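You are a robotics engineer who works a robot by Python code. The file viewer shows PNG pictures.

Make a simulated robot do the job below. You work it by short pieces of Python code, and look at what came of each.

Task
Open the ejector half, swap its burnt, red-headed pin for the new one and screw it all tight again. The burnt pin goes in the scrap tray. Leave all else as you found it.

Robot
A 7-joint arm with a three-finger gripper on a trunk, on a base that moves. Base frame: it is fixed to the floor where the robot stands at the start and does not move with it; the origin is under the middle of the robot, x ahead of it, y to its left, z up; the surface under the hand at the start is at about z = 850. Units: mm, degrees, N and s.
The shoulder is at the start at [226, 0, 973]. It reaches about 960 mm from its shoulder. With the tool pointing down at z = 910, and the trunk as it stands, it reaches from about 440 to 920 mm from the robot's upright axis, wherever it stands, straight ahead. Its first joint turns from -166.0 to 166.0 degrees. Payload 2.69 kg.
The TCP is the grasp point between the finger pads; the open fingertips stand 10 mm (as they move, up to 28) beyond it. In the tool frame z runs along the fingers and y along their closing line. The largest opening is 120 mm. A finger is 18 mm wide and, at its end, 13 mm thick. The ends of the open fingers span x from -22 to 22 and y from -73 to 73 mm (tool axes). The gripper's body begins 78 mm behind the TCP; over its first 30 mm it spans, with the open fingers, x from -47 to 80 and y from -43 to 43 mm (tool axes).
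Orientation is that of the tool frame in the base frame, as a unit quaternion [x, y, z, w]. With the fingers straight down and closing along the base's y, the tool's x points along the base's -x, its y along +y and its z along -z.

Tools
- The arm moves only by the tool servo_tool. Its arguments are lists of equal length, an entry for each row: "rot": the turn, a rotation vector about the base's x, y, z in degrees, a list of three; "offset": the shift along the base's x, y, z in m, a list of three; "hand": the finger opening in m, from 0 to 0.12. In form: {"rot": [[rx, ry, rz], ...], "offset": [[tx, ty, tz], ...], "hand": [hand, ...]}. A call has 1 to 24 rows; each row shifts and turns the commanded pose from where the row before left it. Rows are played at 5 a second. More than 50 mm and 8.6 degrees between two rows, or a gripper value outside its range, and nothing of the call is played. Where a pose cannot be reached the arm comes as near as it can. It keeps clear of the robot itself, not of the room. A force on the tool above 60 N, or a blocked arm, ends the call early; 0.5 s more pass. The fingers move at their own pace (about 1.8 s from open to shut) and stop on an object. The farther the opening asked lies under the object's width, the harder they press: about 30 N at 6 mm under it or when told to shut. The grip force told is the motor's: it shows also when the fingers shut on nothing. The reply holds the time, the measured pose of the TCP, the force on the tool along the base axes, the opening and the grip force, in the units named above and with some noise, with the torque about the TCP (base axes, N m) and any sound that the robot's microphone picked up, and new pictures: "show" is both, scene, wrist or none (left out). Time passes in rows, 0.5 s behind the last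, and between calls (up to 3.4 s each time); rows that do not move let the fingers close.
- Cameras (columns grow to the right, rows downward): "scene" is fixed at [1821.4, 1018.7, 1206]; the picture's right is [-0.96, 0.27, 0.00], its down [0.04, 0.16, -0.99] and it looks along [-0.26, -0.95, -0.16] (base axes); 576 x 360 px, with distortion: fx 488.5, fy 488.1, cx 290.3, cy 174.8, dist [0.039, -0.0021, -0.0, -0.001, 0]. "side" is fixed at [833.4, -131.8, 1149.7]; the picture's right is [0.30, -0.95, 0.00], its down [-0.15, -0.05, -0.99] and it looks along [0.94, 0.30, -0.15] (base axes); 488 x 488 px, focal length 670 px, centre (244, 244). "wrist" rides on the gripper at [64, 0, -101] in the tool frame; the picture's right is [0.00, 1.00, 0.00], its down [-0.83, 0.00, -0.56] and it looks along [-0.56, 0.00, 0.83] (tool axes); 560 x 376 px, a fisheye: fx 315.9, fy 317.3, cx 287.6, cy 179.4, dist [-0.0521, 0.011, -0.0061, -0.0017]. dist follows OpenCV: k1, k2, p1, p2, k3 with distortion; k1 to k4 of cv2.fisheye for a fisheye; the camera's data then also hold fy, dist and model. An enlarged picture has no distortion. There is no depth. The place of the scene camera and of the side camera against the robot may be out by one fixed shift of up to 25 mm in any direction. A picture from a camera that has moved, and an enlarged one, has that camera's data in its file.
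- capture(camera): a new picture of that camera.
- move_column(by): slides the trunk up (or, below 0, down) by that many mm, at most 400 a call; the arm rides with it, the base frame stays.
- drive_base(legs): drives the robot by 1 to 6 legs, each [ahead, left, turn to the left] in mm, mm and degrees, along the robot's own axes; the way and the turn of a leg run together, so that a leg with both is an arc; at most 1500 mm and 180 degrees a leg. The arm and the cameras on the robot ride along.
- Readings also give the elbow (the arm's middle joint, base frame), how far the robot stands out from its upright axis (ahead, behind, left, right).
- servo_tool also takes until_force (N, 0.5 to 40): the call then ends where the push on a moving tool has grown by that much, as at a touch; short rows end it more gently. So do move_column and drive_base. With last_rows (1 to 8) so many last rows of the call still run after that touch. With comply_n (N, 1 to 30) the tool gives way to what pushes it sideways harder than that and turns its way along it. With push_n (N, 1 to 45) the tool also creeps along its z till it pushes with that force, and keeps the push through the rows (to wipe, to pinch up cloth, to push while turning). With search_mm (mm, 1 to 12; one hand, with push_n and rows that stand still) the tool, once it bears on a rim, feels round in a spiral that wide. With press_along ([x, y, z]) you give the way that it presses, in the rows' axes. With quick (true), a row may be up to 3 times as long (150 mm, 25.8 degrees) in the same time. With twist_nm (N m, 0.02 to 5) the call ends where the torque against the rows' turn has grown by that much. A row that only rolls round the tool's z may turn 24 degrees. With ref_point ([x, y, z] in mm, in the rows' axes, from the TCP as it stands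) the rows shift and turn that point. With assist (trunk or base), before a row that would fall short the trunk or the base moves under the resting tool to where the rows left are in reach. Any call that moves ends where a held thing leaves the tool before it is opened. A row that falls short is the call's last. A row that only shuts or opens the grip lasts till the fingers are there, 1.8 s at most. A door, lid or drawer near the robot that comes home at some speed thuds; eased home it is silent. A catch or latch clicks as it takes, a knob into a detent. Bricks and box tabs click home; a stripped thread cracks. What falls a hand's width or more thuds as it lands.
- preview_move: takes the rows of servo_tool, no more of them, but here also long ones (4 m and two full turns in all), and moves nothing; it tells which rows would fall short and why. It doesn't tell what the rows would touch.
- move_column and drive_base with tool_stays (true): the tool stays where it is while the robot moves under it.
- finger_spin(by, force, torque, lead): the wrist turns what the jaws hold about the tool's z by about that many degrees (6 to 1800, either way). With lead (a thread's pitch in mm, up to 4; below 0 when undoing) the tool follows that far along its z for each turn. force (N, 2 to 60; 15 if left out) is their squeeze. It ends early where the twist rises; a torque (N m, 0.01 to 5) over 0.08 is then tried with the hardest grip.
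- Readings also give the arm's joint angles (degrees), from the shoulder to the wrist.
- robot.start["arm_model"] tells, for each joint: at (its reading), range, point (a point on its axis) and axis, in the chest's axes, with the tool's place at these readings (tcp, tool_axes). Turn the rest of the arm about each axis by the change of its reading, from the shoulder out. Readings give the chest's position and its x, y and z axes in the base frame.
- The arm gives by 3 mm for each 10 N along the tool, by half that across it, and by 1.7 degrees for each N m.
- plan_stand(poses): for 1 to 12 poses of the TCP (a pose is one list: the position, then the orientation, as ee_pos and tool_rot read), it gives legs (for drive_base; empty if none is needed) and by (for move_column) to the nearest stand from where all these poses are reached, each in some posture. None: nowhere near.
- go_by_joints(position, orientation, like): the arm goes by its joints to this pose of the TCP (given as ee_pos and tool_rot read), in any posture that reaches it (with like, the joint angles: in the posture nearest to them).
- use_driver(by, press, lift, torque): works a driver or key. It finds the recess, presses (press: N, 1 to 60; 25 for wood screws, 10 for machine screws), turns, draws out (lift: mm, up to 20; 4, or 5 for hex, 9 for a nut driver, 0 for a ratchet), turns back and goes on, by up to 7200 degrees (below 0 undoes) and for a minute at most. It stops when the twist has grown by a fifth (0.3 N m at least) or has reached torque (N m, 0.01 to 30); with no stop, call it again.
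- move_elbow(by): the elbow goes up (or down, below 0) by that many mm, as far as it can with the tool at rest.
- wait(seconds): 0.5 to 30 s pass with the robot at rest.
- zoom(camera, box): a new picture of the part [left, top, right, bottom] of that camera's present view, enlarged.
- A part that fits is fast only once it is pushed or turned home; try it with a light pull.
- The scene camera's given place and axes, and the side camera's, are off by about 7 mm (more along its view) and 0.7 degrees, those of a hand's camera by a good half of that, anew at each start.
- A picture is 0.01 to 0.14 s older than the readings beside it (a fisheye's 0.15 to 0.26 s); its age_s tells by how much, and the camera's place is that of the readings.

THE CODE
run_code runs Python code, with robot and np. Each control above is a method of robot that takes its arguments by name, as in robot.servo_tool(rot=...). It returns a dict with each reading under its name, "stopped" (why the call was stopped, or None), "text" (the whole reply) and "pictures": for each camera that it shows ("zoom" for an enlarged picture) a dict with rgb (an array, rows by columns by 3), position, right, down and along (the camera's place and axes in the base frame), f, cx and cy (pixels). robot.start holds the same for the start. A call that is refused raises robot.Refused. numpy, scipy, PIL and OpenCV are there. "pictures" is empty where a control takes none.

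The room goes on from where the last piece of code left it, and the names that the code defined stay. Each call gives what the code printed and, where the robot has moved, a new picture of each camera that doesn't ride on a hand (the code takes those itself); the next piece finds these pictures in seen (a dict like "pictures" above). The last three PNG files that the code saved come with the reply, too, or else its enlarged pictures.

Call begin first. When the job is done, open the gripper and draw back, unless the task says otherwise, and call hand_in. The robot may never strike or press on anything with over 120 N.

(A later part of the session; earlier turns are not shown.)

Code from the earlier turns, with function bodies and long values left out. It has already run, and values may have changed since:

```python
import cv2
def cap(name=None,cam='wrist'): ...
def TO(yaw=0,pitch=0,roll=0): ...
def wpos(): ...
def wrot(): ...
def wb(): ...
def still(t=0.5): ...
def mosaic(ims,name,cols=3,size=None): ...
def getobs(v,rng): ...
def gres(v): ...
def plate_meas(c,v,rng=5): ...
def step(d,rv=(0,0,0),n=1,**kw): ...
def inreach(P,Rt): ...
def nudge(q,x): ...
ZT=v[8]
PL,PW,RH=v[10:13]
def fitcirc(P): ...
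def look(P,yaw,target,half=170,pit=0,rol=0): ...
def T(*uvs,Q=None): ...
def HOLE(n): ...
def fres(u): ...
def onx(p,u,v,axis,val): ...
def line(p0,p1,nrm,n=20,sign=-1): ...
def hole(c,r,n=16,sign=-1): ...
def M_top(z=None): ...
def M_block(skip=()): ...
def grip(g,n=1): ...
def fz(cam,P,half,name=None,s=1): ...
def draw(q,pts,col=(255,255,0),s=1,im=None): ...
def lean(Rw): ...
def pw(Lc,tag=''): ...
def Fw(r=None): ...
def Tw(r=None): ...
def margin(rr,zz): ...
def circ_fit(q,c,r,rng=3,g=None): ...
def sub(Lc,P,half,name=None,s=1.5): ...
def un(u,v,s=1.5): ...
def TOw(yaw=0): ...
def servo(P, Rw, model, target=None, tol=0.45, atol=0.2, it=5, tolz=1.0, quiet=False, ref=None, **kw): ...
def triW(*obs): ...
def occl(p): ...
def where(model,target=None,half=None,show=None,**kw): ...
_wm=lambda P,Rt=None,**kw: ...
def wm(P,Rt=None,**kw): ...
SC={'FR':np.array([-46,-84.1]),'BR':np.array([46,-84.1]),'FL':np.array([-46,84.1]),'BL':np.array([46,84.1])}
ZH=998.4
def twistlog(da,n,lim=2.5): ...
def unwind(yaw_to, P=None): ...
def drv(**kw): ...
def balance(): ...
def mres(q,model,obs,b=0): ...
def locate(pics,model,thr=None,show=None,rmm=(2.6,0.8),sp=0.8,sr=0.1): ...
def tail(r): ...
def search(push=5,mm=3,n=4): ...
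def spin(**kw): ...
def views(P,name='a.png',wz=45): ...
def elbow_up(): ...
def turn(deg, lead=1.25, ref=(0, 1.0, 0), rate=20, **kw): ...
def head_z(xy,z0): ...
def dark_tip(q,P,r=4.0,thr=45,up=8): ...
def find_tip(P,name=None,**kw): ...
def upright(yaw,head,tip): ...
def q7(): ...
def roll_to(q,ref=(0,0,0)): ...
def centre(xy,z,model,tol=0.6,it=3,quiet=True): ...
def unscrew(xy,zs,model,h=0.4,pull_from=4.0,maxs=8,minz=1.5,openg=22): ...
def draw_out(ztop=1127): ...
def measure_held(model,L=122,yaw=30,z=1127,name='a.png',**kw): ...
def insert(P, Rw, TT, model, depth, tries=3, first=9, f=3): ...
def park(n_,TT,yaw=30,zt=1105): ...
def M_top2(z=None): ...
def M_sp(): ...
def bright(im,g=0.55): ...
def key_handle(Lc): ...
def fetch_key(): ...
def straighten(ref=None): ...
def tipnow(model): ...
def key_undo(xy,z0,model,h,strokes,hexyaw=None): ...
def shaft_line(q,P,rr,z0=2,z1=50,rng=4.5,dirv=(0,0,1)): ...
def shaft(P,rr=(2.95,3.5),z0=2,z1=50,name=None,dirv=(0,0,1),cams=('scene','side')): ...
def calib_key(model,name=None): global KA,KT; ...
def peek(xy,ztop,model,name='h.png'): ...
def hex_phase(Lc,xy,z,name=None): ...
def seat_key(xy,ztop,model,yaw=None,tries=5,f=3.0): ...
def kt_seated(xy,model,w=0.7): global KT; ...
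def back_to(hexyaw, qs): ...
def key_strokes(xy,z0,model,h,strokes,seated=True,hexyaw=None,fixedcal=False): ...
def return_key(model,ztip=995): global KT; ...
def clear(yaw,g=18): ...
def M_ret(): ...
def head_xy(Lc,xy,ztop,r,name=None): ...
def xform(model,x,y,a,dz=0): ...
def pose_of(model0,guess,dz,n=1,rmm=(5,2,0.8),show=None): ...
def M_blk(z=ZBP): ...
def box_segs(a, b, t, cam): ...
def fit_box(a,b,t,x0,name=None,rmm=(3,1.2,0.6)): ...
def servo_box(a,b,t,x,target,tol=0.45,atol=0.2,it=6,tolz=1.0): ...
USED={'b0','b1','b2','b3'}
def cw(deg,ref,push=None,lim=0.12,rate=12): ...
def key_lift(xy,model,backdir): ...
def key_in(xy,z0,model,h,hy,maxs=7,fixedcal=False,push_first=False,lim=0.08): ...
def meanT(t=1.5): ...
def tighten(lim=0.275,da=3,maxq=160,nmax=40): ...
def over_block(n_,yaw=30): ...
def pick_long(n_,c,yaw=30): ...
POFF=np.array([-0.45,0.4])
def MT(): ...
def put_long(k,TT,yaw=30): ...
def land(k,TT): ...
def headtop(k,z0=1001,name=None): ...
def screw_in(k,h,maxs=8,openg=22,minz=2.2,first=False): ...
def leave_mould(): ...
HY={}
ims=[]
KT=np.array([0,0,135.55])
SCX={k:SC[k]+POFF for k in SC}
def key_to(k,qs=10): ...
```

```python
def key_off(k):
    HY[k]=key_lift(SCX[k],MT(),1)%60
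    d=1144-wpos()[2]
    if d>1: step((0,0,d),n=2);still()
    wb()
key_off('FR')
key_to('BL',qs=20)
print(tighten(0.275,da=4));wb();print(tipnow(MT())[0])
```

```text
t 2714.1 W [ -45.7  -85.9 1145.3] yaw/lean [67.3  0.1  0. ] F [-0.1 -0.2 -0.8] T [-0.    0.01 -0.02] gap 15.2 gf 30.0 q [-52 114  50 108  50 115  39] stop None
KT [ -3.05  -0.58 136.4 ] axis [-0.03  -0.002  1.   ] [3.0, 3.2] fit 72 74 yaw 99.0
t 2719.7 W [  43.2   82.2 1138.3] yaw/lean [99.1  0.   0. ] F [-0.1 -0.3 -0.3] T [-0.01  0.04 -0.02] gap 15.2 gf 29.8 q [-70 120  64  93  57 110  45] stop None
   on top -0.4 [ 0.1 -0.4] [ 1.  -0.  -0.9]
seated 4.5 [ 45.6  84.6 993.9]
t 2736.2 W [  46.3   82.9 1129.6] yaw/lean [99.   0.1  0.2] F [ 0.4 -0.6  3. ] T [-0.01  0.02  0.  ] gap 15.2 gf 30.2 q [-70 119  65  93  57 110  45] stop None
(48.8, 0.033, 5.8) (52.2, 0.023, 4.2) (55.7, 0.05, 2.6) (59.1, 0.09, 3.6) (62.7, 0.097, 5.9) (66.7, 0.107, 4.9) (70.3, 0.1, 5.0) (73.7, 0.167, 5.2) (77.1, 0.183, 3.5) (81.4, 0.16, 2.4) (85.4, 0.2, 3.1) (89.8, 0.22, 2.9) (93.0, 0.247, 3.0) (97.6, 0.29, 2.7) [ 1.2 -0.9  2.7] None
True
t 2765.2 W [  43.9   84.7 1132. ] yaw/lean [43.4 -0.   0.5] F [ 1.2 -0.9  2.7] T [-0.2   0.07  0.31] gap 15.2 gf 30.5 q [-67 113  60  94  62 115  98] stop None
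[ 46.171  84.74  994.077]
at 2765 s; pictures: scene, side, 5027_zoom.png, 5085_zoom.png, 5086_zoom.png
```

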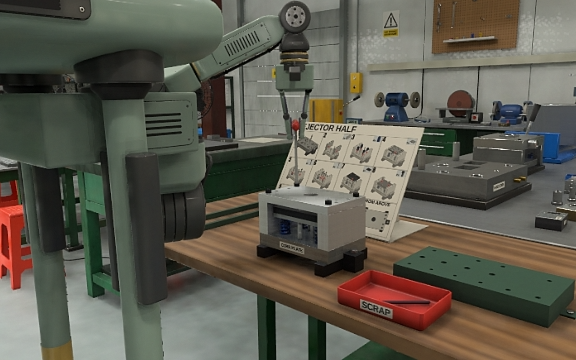

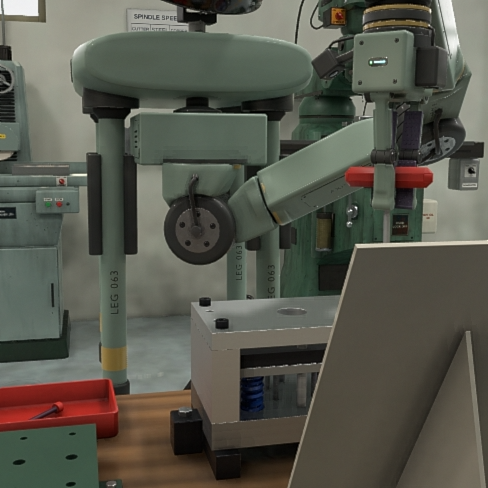

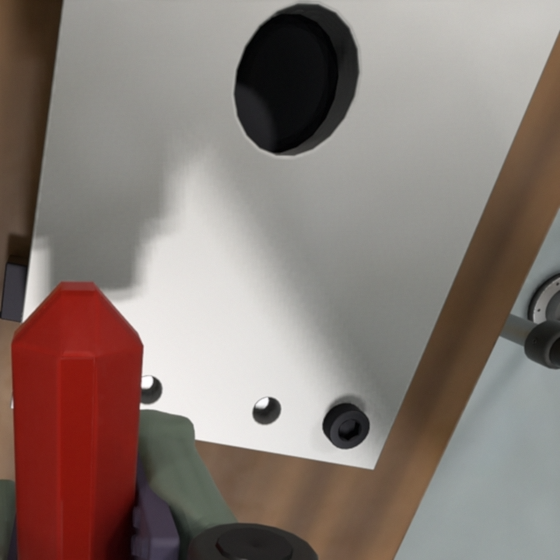

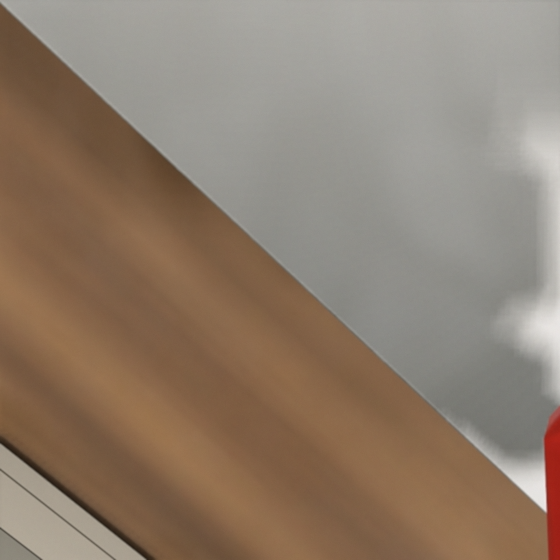

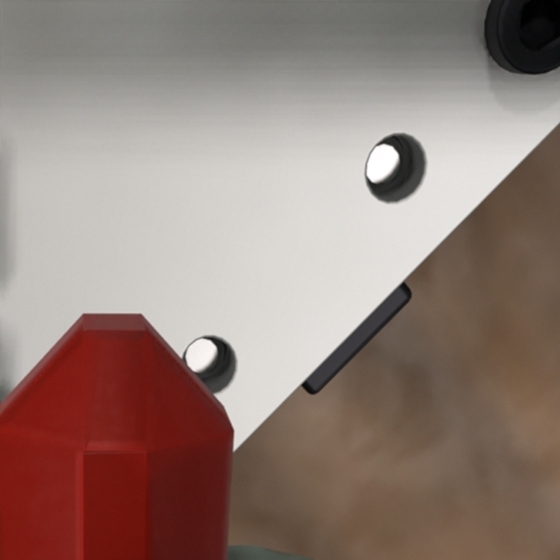

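```python
elbow_up();key_off('BL')
key_to('BR',qs=0)
print(tighten(0.275,da=4));wb();print(tipnow(MT())[0])
```

```text
t 2770.5 W [  44.3   84.6 1144.4] yaw/lean [47.   0.1  0.4] F [-0.4 -0.3 -0.7] T [ 0.02  0.03 -0.02] gap 15.2 gf 30.3 q [-70 120  64  91  56 111  98] stop None
KT [ -2.71  -0.46 136.39] axis [-0.031  0.004  1.   ] [3.1, 3.1] fit 71 73 yaw 104.0
t 2775.3 W [  45.   -86.2 1141.9] yaw/lean [104.7  -0.1  -0.2] F [0.1 0.6 0.6] T [ 0.02 -0.02 -0.02] gap 15.2 gf 30.0 q [-49 122  65  94  54 109  18] stop None
   on top 2.7 [0.3 0.2] [-0.7 -0.6  0.1]
seated 4.3 [ 45.9 -83.6 994.1]
t 2787.9 W [  45.   -86.5 1130.5] yaw/lean [104.2  -0.2   0. ] F [ 0.  -0.5  3.3] T [-0.05 -0.06 -0.01] gap 15.2 gf 30.0 q [-50 121  66  95  55 108  18] stop None
(21.1, 0.01, 2.1) (24.6, 0.01, 4.8) (28.0, 0.033, 5.5) (31.6, 0.08, 3.2) (35.0, 0.073, 3.3) (38.6, 0.1, 2.4) (42.1, 0.13, 2.5) (45.7, 0.147, 2.7) (49.3, 0.143, 3.2) (52.8, 0.15, 3.2) (56.2, 0.193, 2.7) (60.0, 0.203, 5.8) (64.0, 0.243, 3.1) (68.2, 0.277, 3.0) [ 2.4 -1.   3. ] None
True
t 2817.0 W [  44.9  -84.1 1129.8] yaw/lean [48.6  0.1  0.1] F [ 2.4 -1.   3. ] T [-0.14 -0.07  0.27] gap 15.2 gf 30.2 q [-45 113  59  96  61 115  68] stop None
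[ 45.994 -82.916 993.793]
at 2817 s; pictures: scene, side, 5135_zoom.png, 5139_zoom.png, 5197_zoom.png
```

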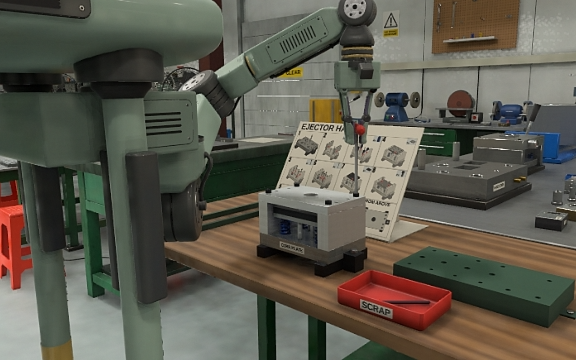

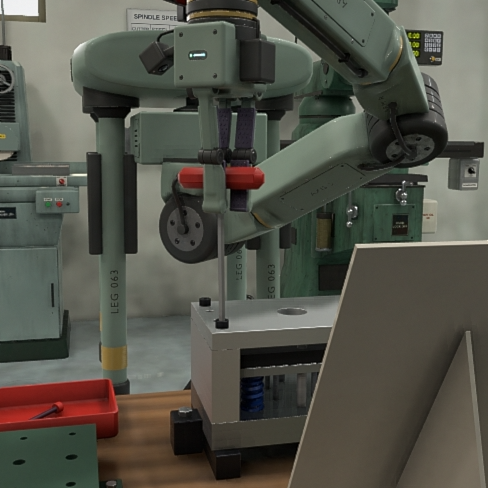

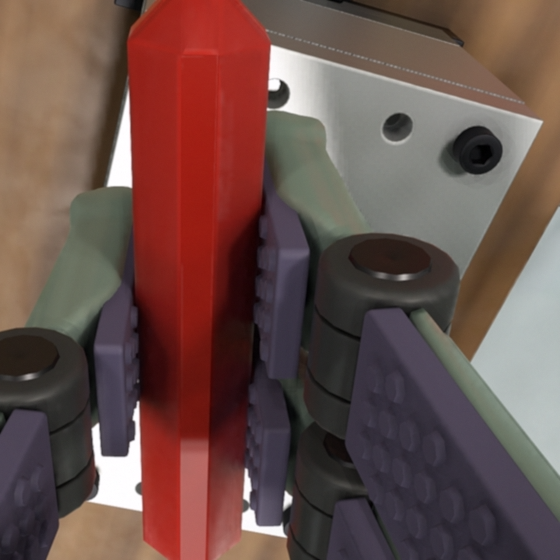

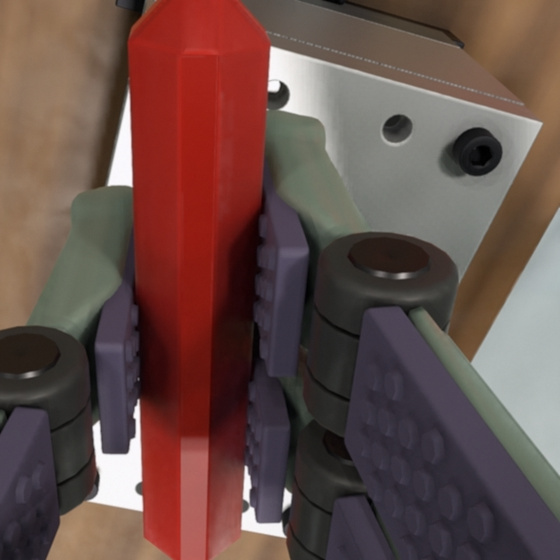

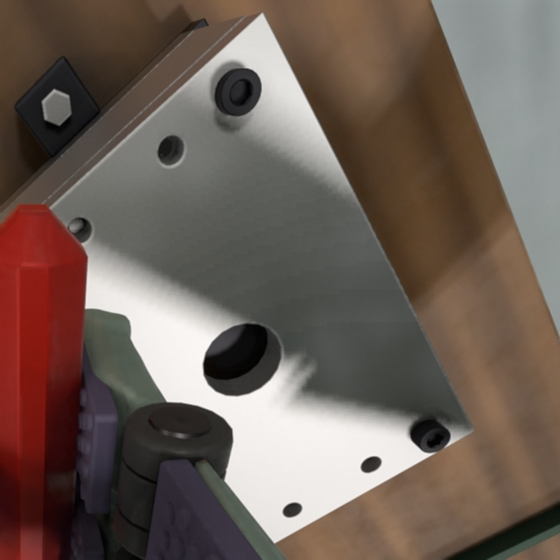

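```python
elbow_up();key_off('BR')
key_to('FL',qs=0)
print(tighten(0.275,da=4));wb();print(tipnow(MT())[0])
```

```text
t 2822.1 W [  45.   -82.  1145.7] yaw/lean [52.1 -0.   0.1] F [ 0.1 -0.3 -0.7] T [0. 0. 0.] gap 15.2 gf 29.9 q [-48 120  63  94  56 111  69] stop None
KT [ -2.33  -0.89 136.39] axis [-0.026 -0.002  1.   ] [3.05, 3.05] fit 68 69 yaw 105.0
t 2827.8 W [ -47.2   82.  1140.8] yaw/lean [104.3   0.2  -0.1] F [ 0.4  0.3 -0.8] T [ 0.02 -0.01 -0.02] gap 15.2 gf 30.0 q [-79 113  51 107  52 116  30] stop None
   on top -1.5 [ 1.5 -0.6] [-0.4  1.2 -0.9]
seated 3.6 [-45.7  84.8 994.8]
t 2847.5 W [ -46.    82.1 1131.9] yaw/lean [104.4  -0.2  -0.1] F [ 0.  -0.1 -0.5] T [-0.04 -0.01  0.02] gap 15.2 gf 29.7 q [-80 114  52 109  53 114  31] stop None
(34.1, 0.01, -0.8) (37.4, 0.01, 0.0) (41.3, 0.057, 3.2) (45.4, 0.063, 3.4) (49.5, 0.057, -3.8) (53.2, 0.083, -0.6) (57.5, 0.12, -0.8) (61.4, 0.14, 2.8) (65.9, 0.143, 0.3) (69.6, 0.15, -0.3) (73.9, 0.22, 2.1) (77.2, 0.21, 2.2) (81.5, 0.243, 3.5) (85.1, 0.257, 2.7) (89.3, 0.297, 2.7) [ 1.8 -2.   2.7] None
True
t 2879.2 W [ -47.7   86.  1129. ] yaw/lean [45.1 -0.1  0.2] F [ 1.8 -2.   2.7] T [-0.07 -0.06  0.3 ] gap 15.2 gf 30.0 q [-79 112  51 109  53 116  89] stop None
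[-45.475  84.999 994.269]
at 2879 s; pictures: scene, side, 5283_zoom.png, 5287_zoom.png, 5349_zoom.png
```

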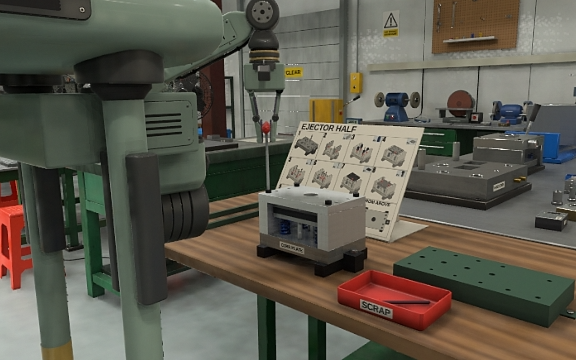

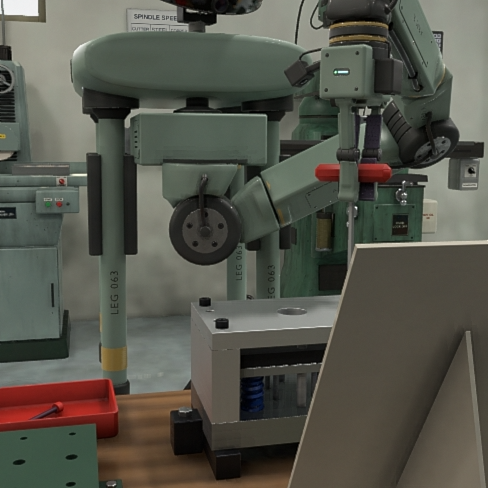

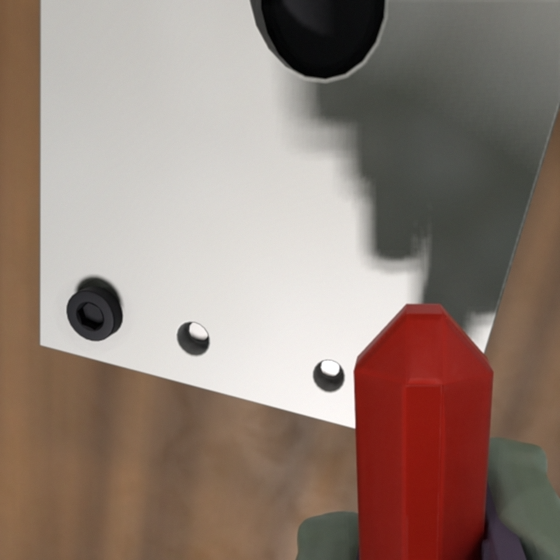

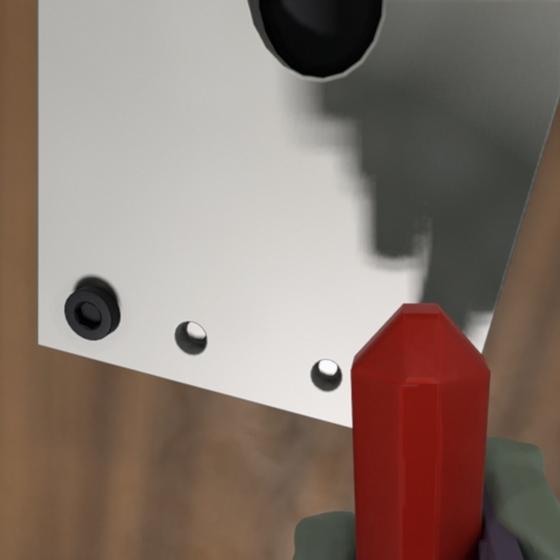

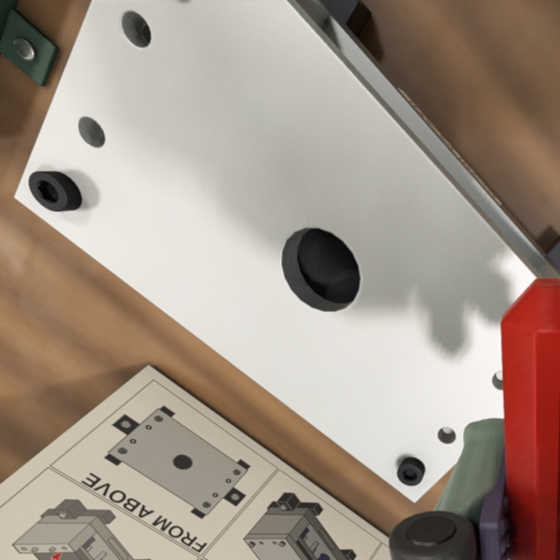

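```python
elbow_up();key_off('FL')
key_to('FR',qs=40)
print(tighten(0.25,da=3));wb()
elbow_up();key_off('FR')
```

```text
t 2884.1 W [ -47.6   84.7 1143.2] yaw/lean [48.8 -0.   0.2] F [-0.   0.1 -0.2] T [-0.03  0.02 -0.01] gap 15.2 gf 30.0 q [-80 114  51 107  52 116  87] stop None
KT [ -1.7   -0.82 136.39] axis [-0.018 -0.005  1.   ] [3.35, 3.35] fit 62 66 yaw 67.0
t 2888.1 W [ -46.7  -86.6 1141.9] yaw/lean [66.8  0.3 -0. ] F [0.1 0.2 0. ] T [-0.03 -0.03  0.01] gap 15.2 gf 29.5 q [-58 122  54 108  46 108  46] stop None
   on top 0.1 [-0.9  0.3] [ 1.7 -0.5 -0.1]
seated 3.5 [-45.7 -84.2 994.9]
t 2907.4 W [ -47.7  -85.2 1131.2] yaw/lean [67.  -0.3  0. ] F [ 1.2  0.2 -0.9] T [-0.03 -0.04 -0.01] gap 15.2 gf 30.0 q [-59 120  54 111  47 107  45] stop None
(47.1, 0.01, 0.6) (49.3, 0.27, 0.5) [0.6 0.4 0.5] None
True
t 2911.8 W [ -46.3  -84.8 1130.7] yaw/lean [61.3  0.   0. ] F [0.6 0.4 0.5] T [-0.02  0.02  0.26] gap 15.2 gf 30.2 q [-58 119  54 110  48 108  49] stop None
t 2915.8 W [ -48.   -85.2 1143.3] yaw/lean [64.9  0.   0. ] F [ 0.2  0.2 -0.5] T [-0.04 -0.01  0.03] gap 15.2 gf 30.2 q [-58 121  53 108  47 109  47] stop None
at 2916 s; pictures: scene, side, 5433_zoom.png, 5437_zoom.png, 5449_zoom.png
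```

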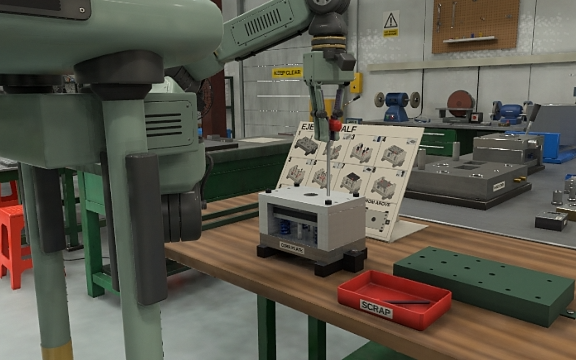

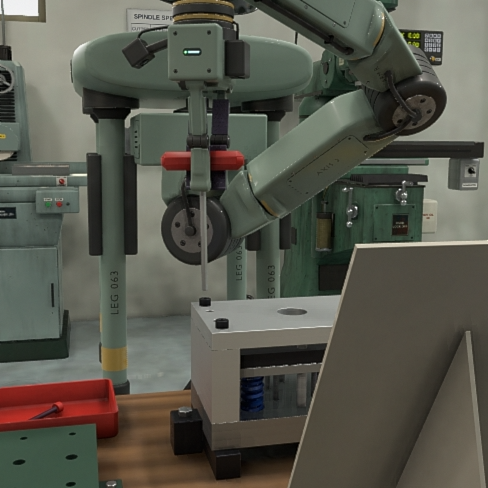

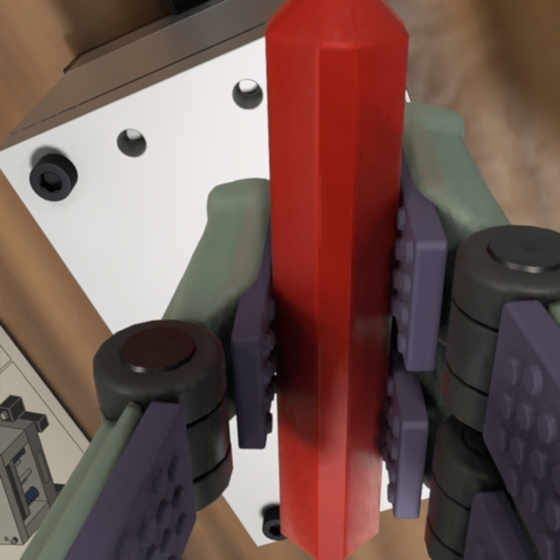

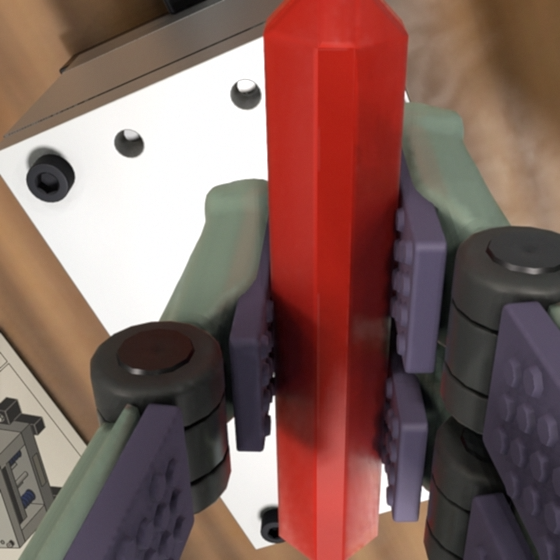

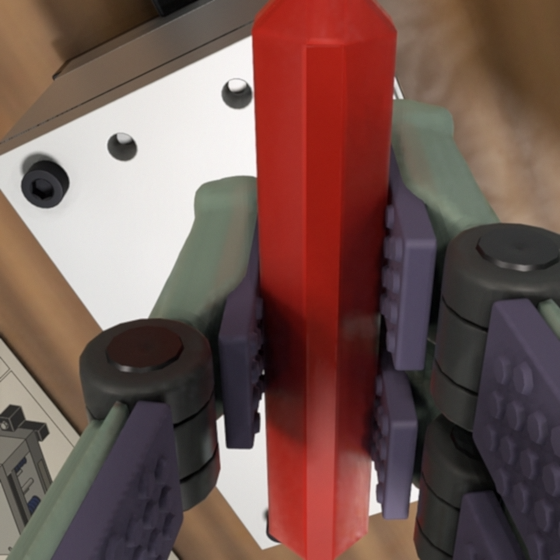

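```python
print(USED)
return_key(MT(),ztip=1008);wb()
wm([60,-440,1085],TO(0),hand=0.05);Lc=where(M_block(USED));c,a,q=key_handle(Lc);print('handle',c,a)
fz('scene',[40,-300,930],140,'a.png',2)
```

```text
set()
KT [ -0.84  -0.51 136.39] axis [-0.015 -0.005  1.   ] [3.3, 3.25] fit 162 167 yaw -0.0
KT [ -0.96  -0.53 136.39] axis [-0.015 -0.005  1.   ] [3.35, 3.25] fit 164 171 yaw -0.0
try 0 tip-P [-0.1  0.4 -6.9] stopped False F [-0.4 -0.3 -0.8]
end tip-P [ -0.    0.9 -28.9] stopped True F [ 0.4 -0.6  0.5] gap 15.2
handle at [ 105.1 -443.5  994.1]
t 2943.2 W [ 107.  -443.9 1050.7] yaw/lean [-0.   1.  -0.3] F [ 1.3  0.4 -0.3] T [-0.02  0.02  0.  ] gap 40.0 gf 0.0 q [ 16 112  88  46  74 107 115] stop None
handle [ 105.746 -443.903] -0.20950701635631022
at 2945 s; pictures: scene, side, k.png, a.png
```

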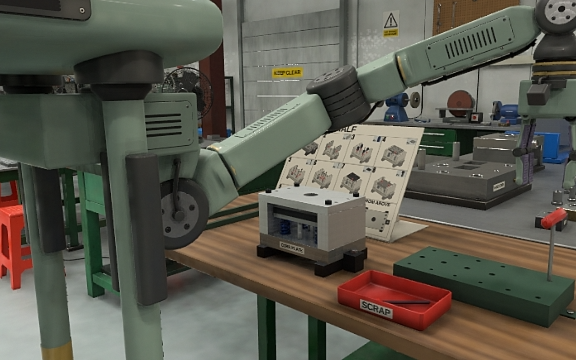

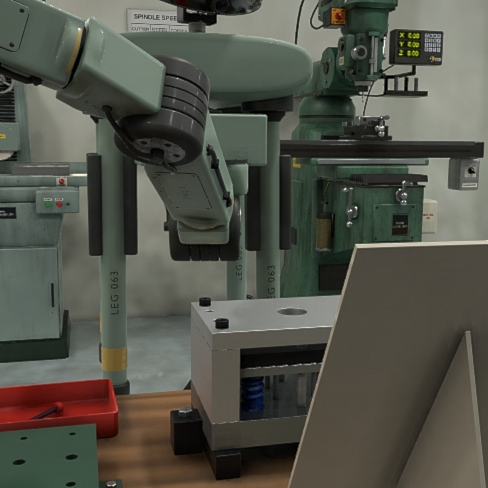

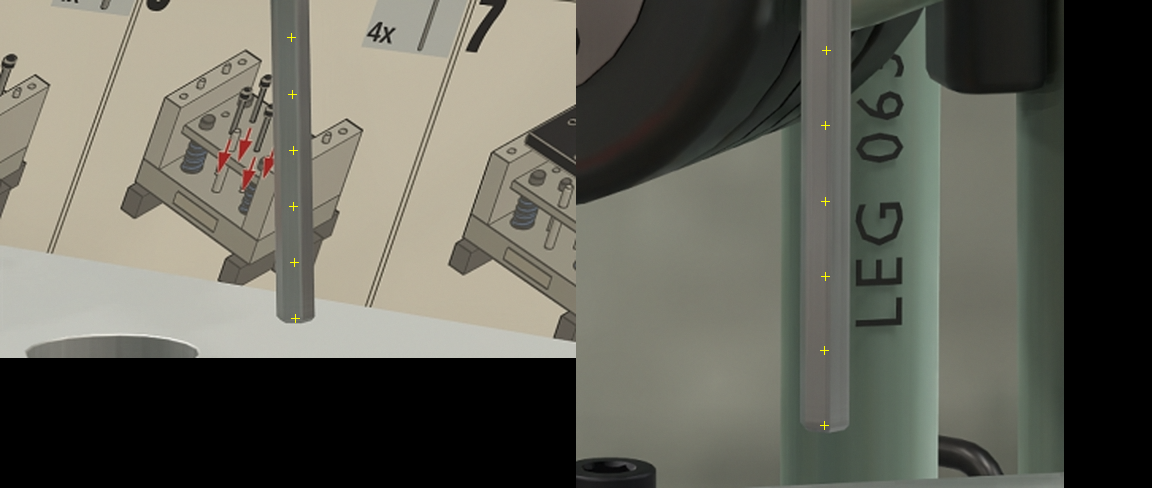

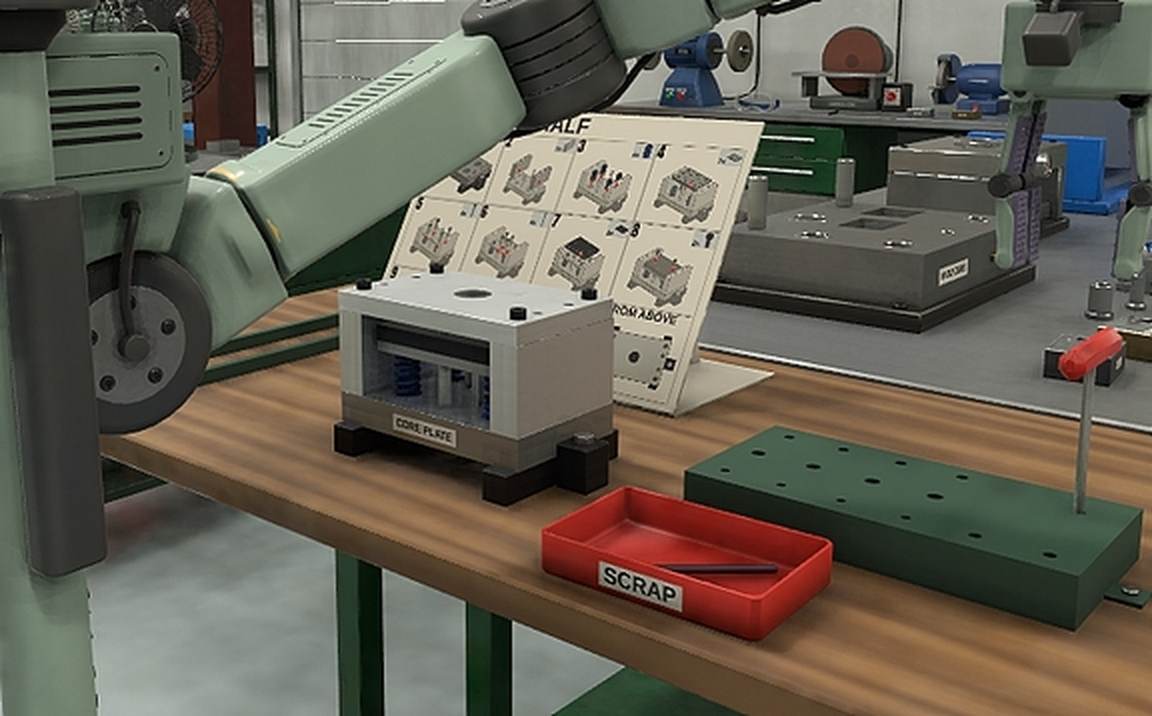

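```python
wm([-40,-300,1100],TO(0),hand=0.12);wm([-90,-260,1040],TO(0));still()
q=cap();a1=np.asarray(q['rgb']).astype('uint8')[::-1,::-1]
wm([-60,-120,1130],TO(0));wm([-20,0,1130],TO(0));still();q=cap();a2=np.asarray(q['rgb']).astype('uint8')[::-1,::-1]
mosaic([cv2.resize(a,None,fx=1.5,fy=1.5,interpolation=cv2.INTER_CUBIC) for a in (a1,a2)],'w.png',2)
wm([-150,-150,1135],TO(0));still();wb()
x=fit_box(PW/2,PL/2,16.8,[0,0,ZT,0,0,0])
fz('scene',[0,0,945],52,'a.png',2)
z0=np.asarray(robot.start['pictures']['scene']['rgb']).astype('uint8');z1=np.asarray(robot.capture(camera='scene')['pictures']['scene']['rgb']).astype('uint8')
mosaic([cv2.resize(z[100:345,150:576],None,fx=2,fy=2,interpolation=cv2.INTER_CUBIC) for z in (z0,z1)],'c.png',2)
```

```text
t 2955.2 W [-147.  -152.4 1134.7] yaw/lean [-0.2 -0.  -0.6] F [-0.   0.7  0.1] T [ 0.05  0.   -0.02] gap 119.8 gf 0.1 q [-49 121  45 119  39 107  89] stop None
box [ -1.09   0.46 990.3    0.06   0.12  -0.08] inl 166 223
at 2955 s; pictures: scene, side, w.png, a.png, c.png
```

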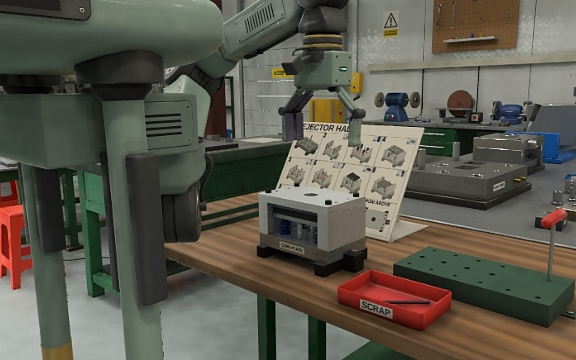

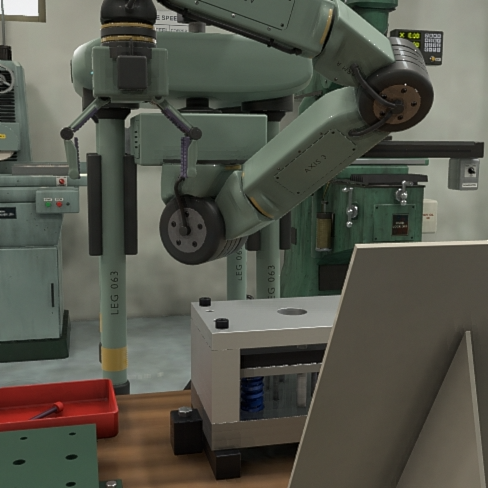

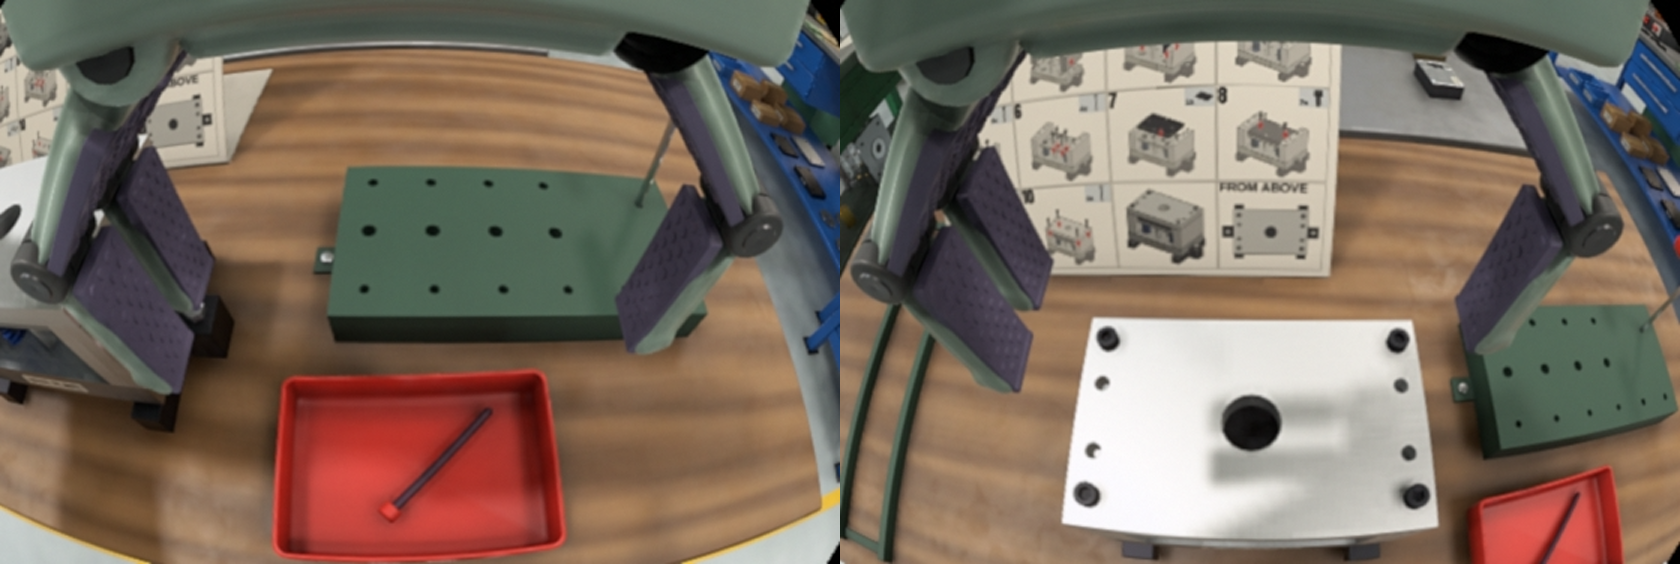

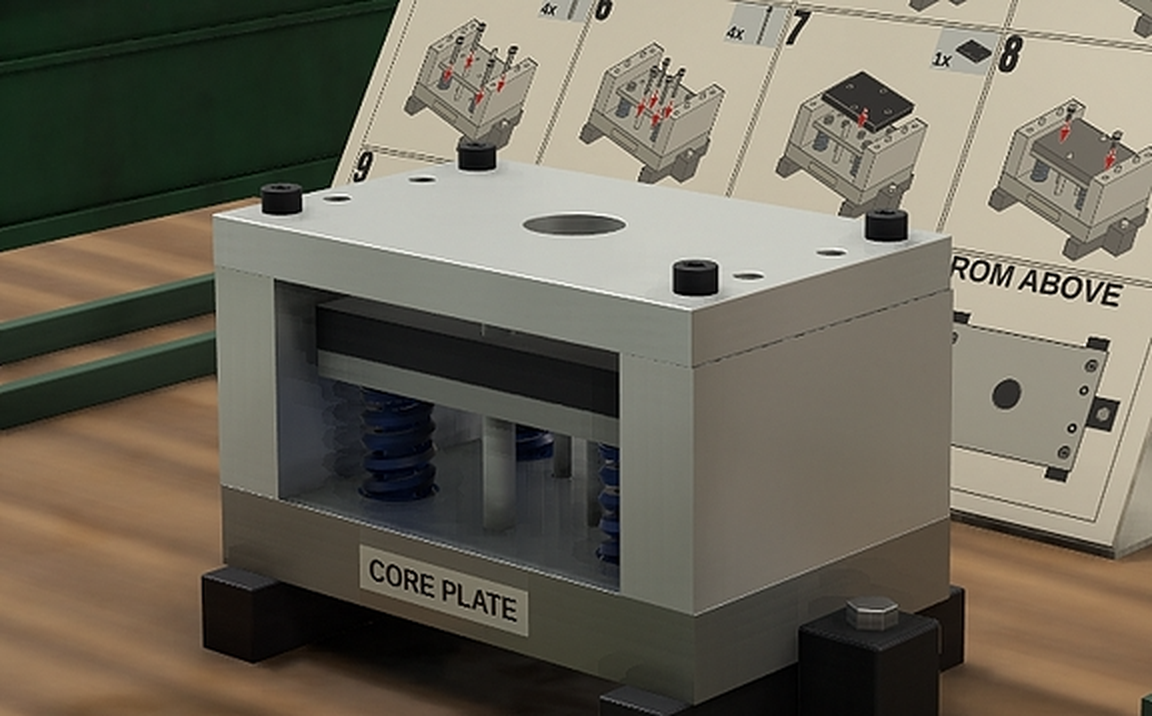

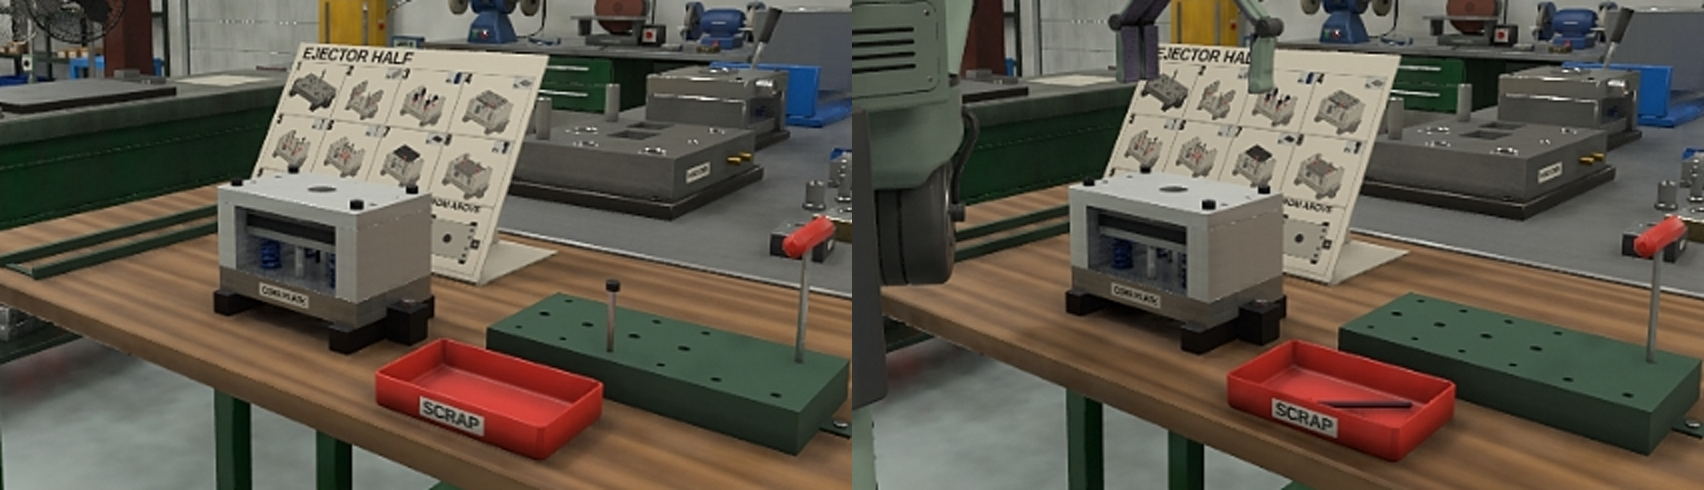

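Request:
hand_in()

```text
Handed in.
```

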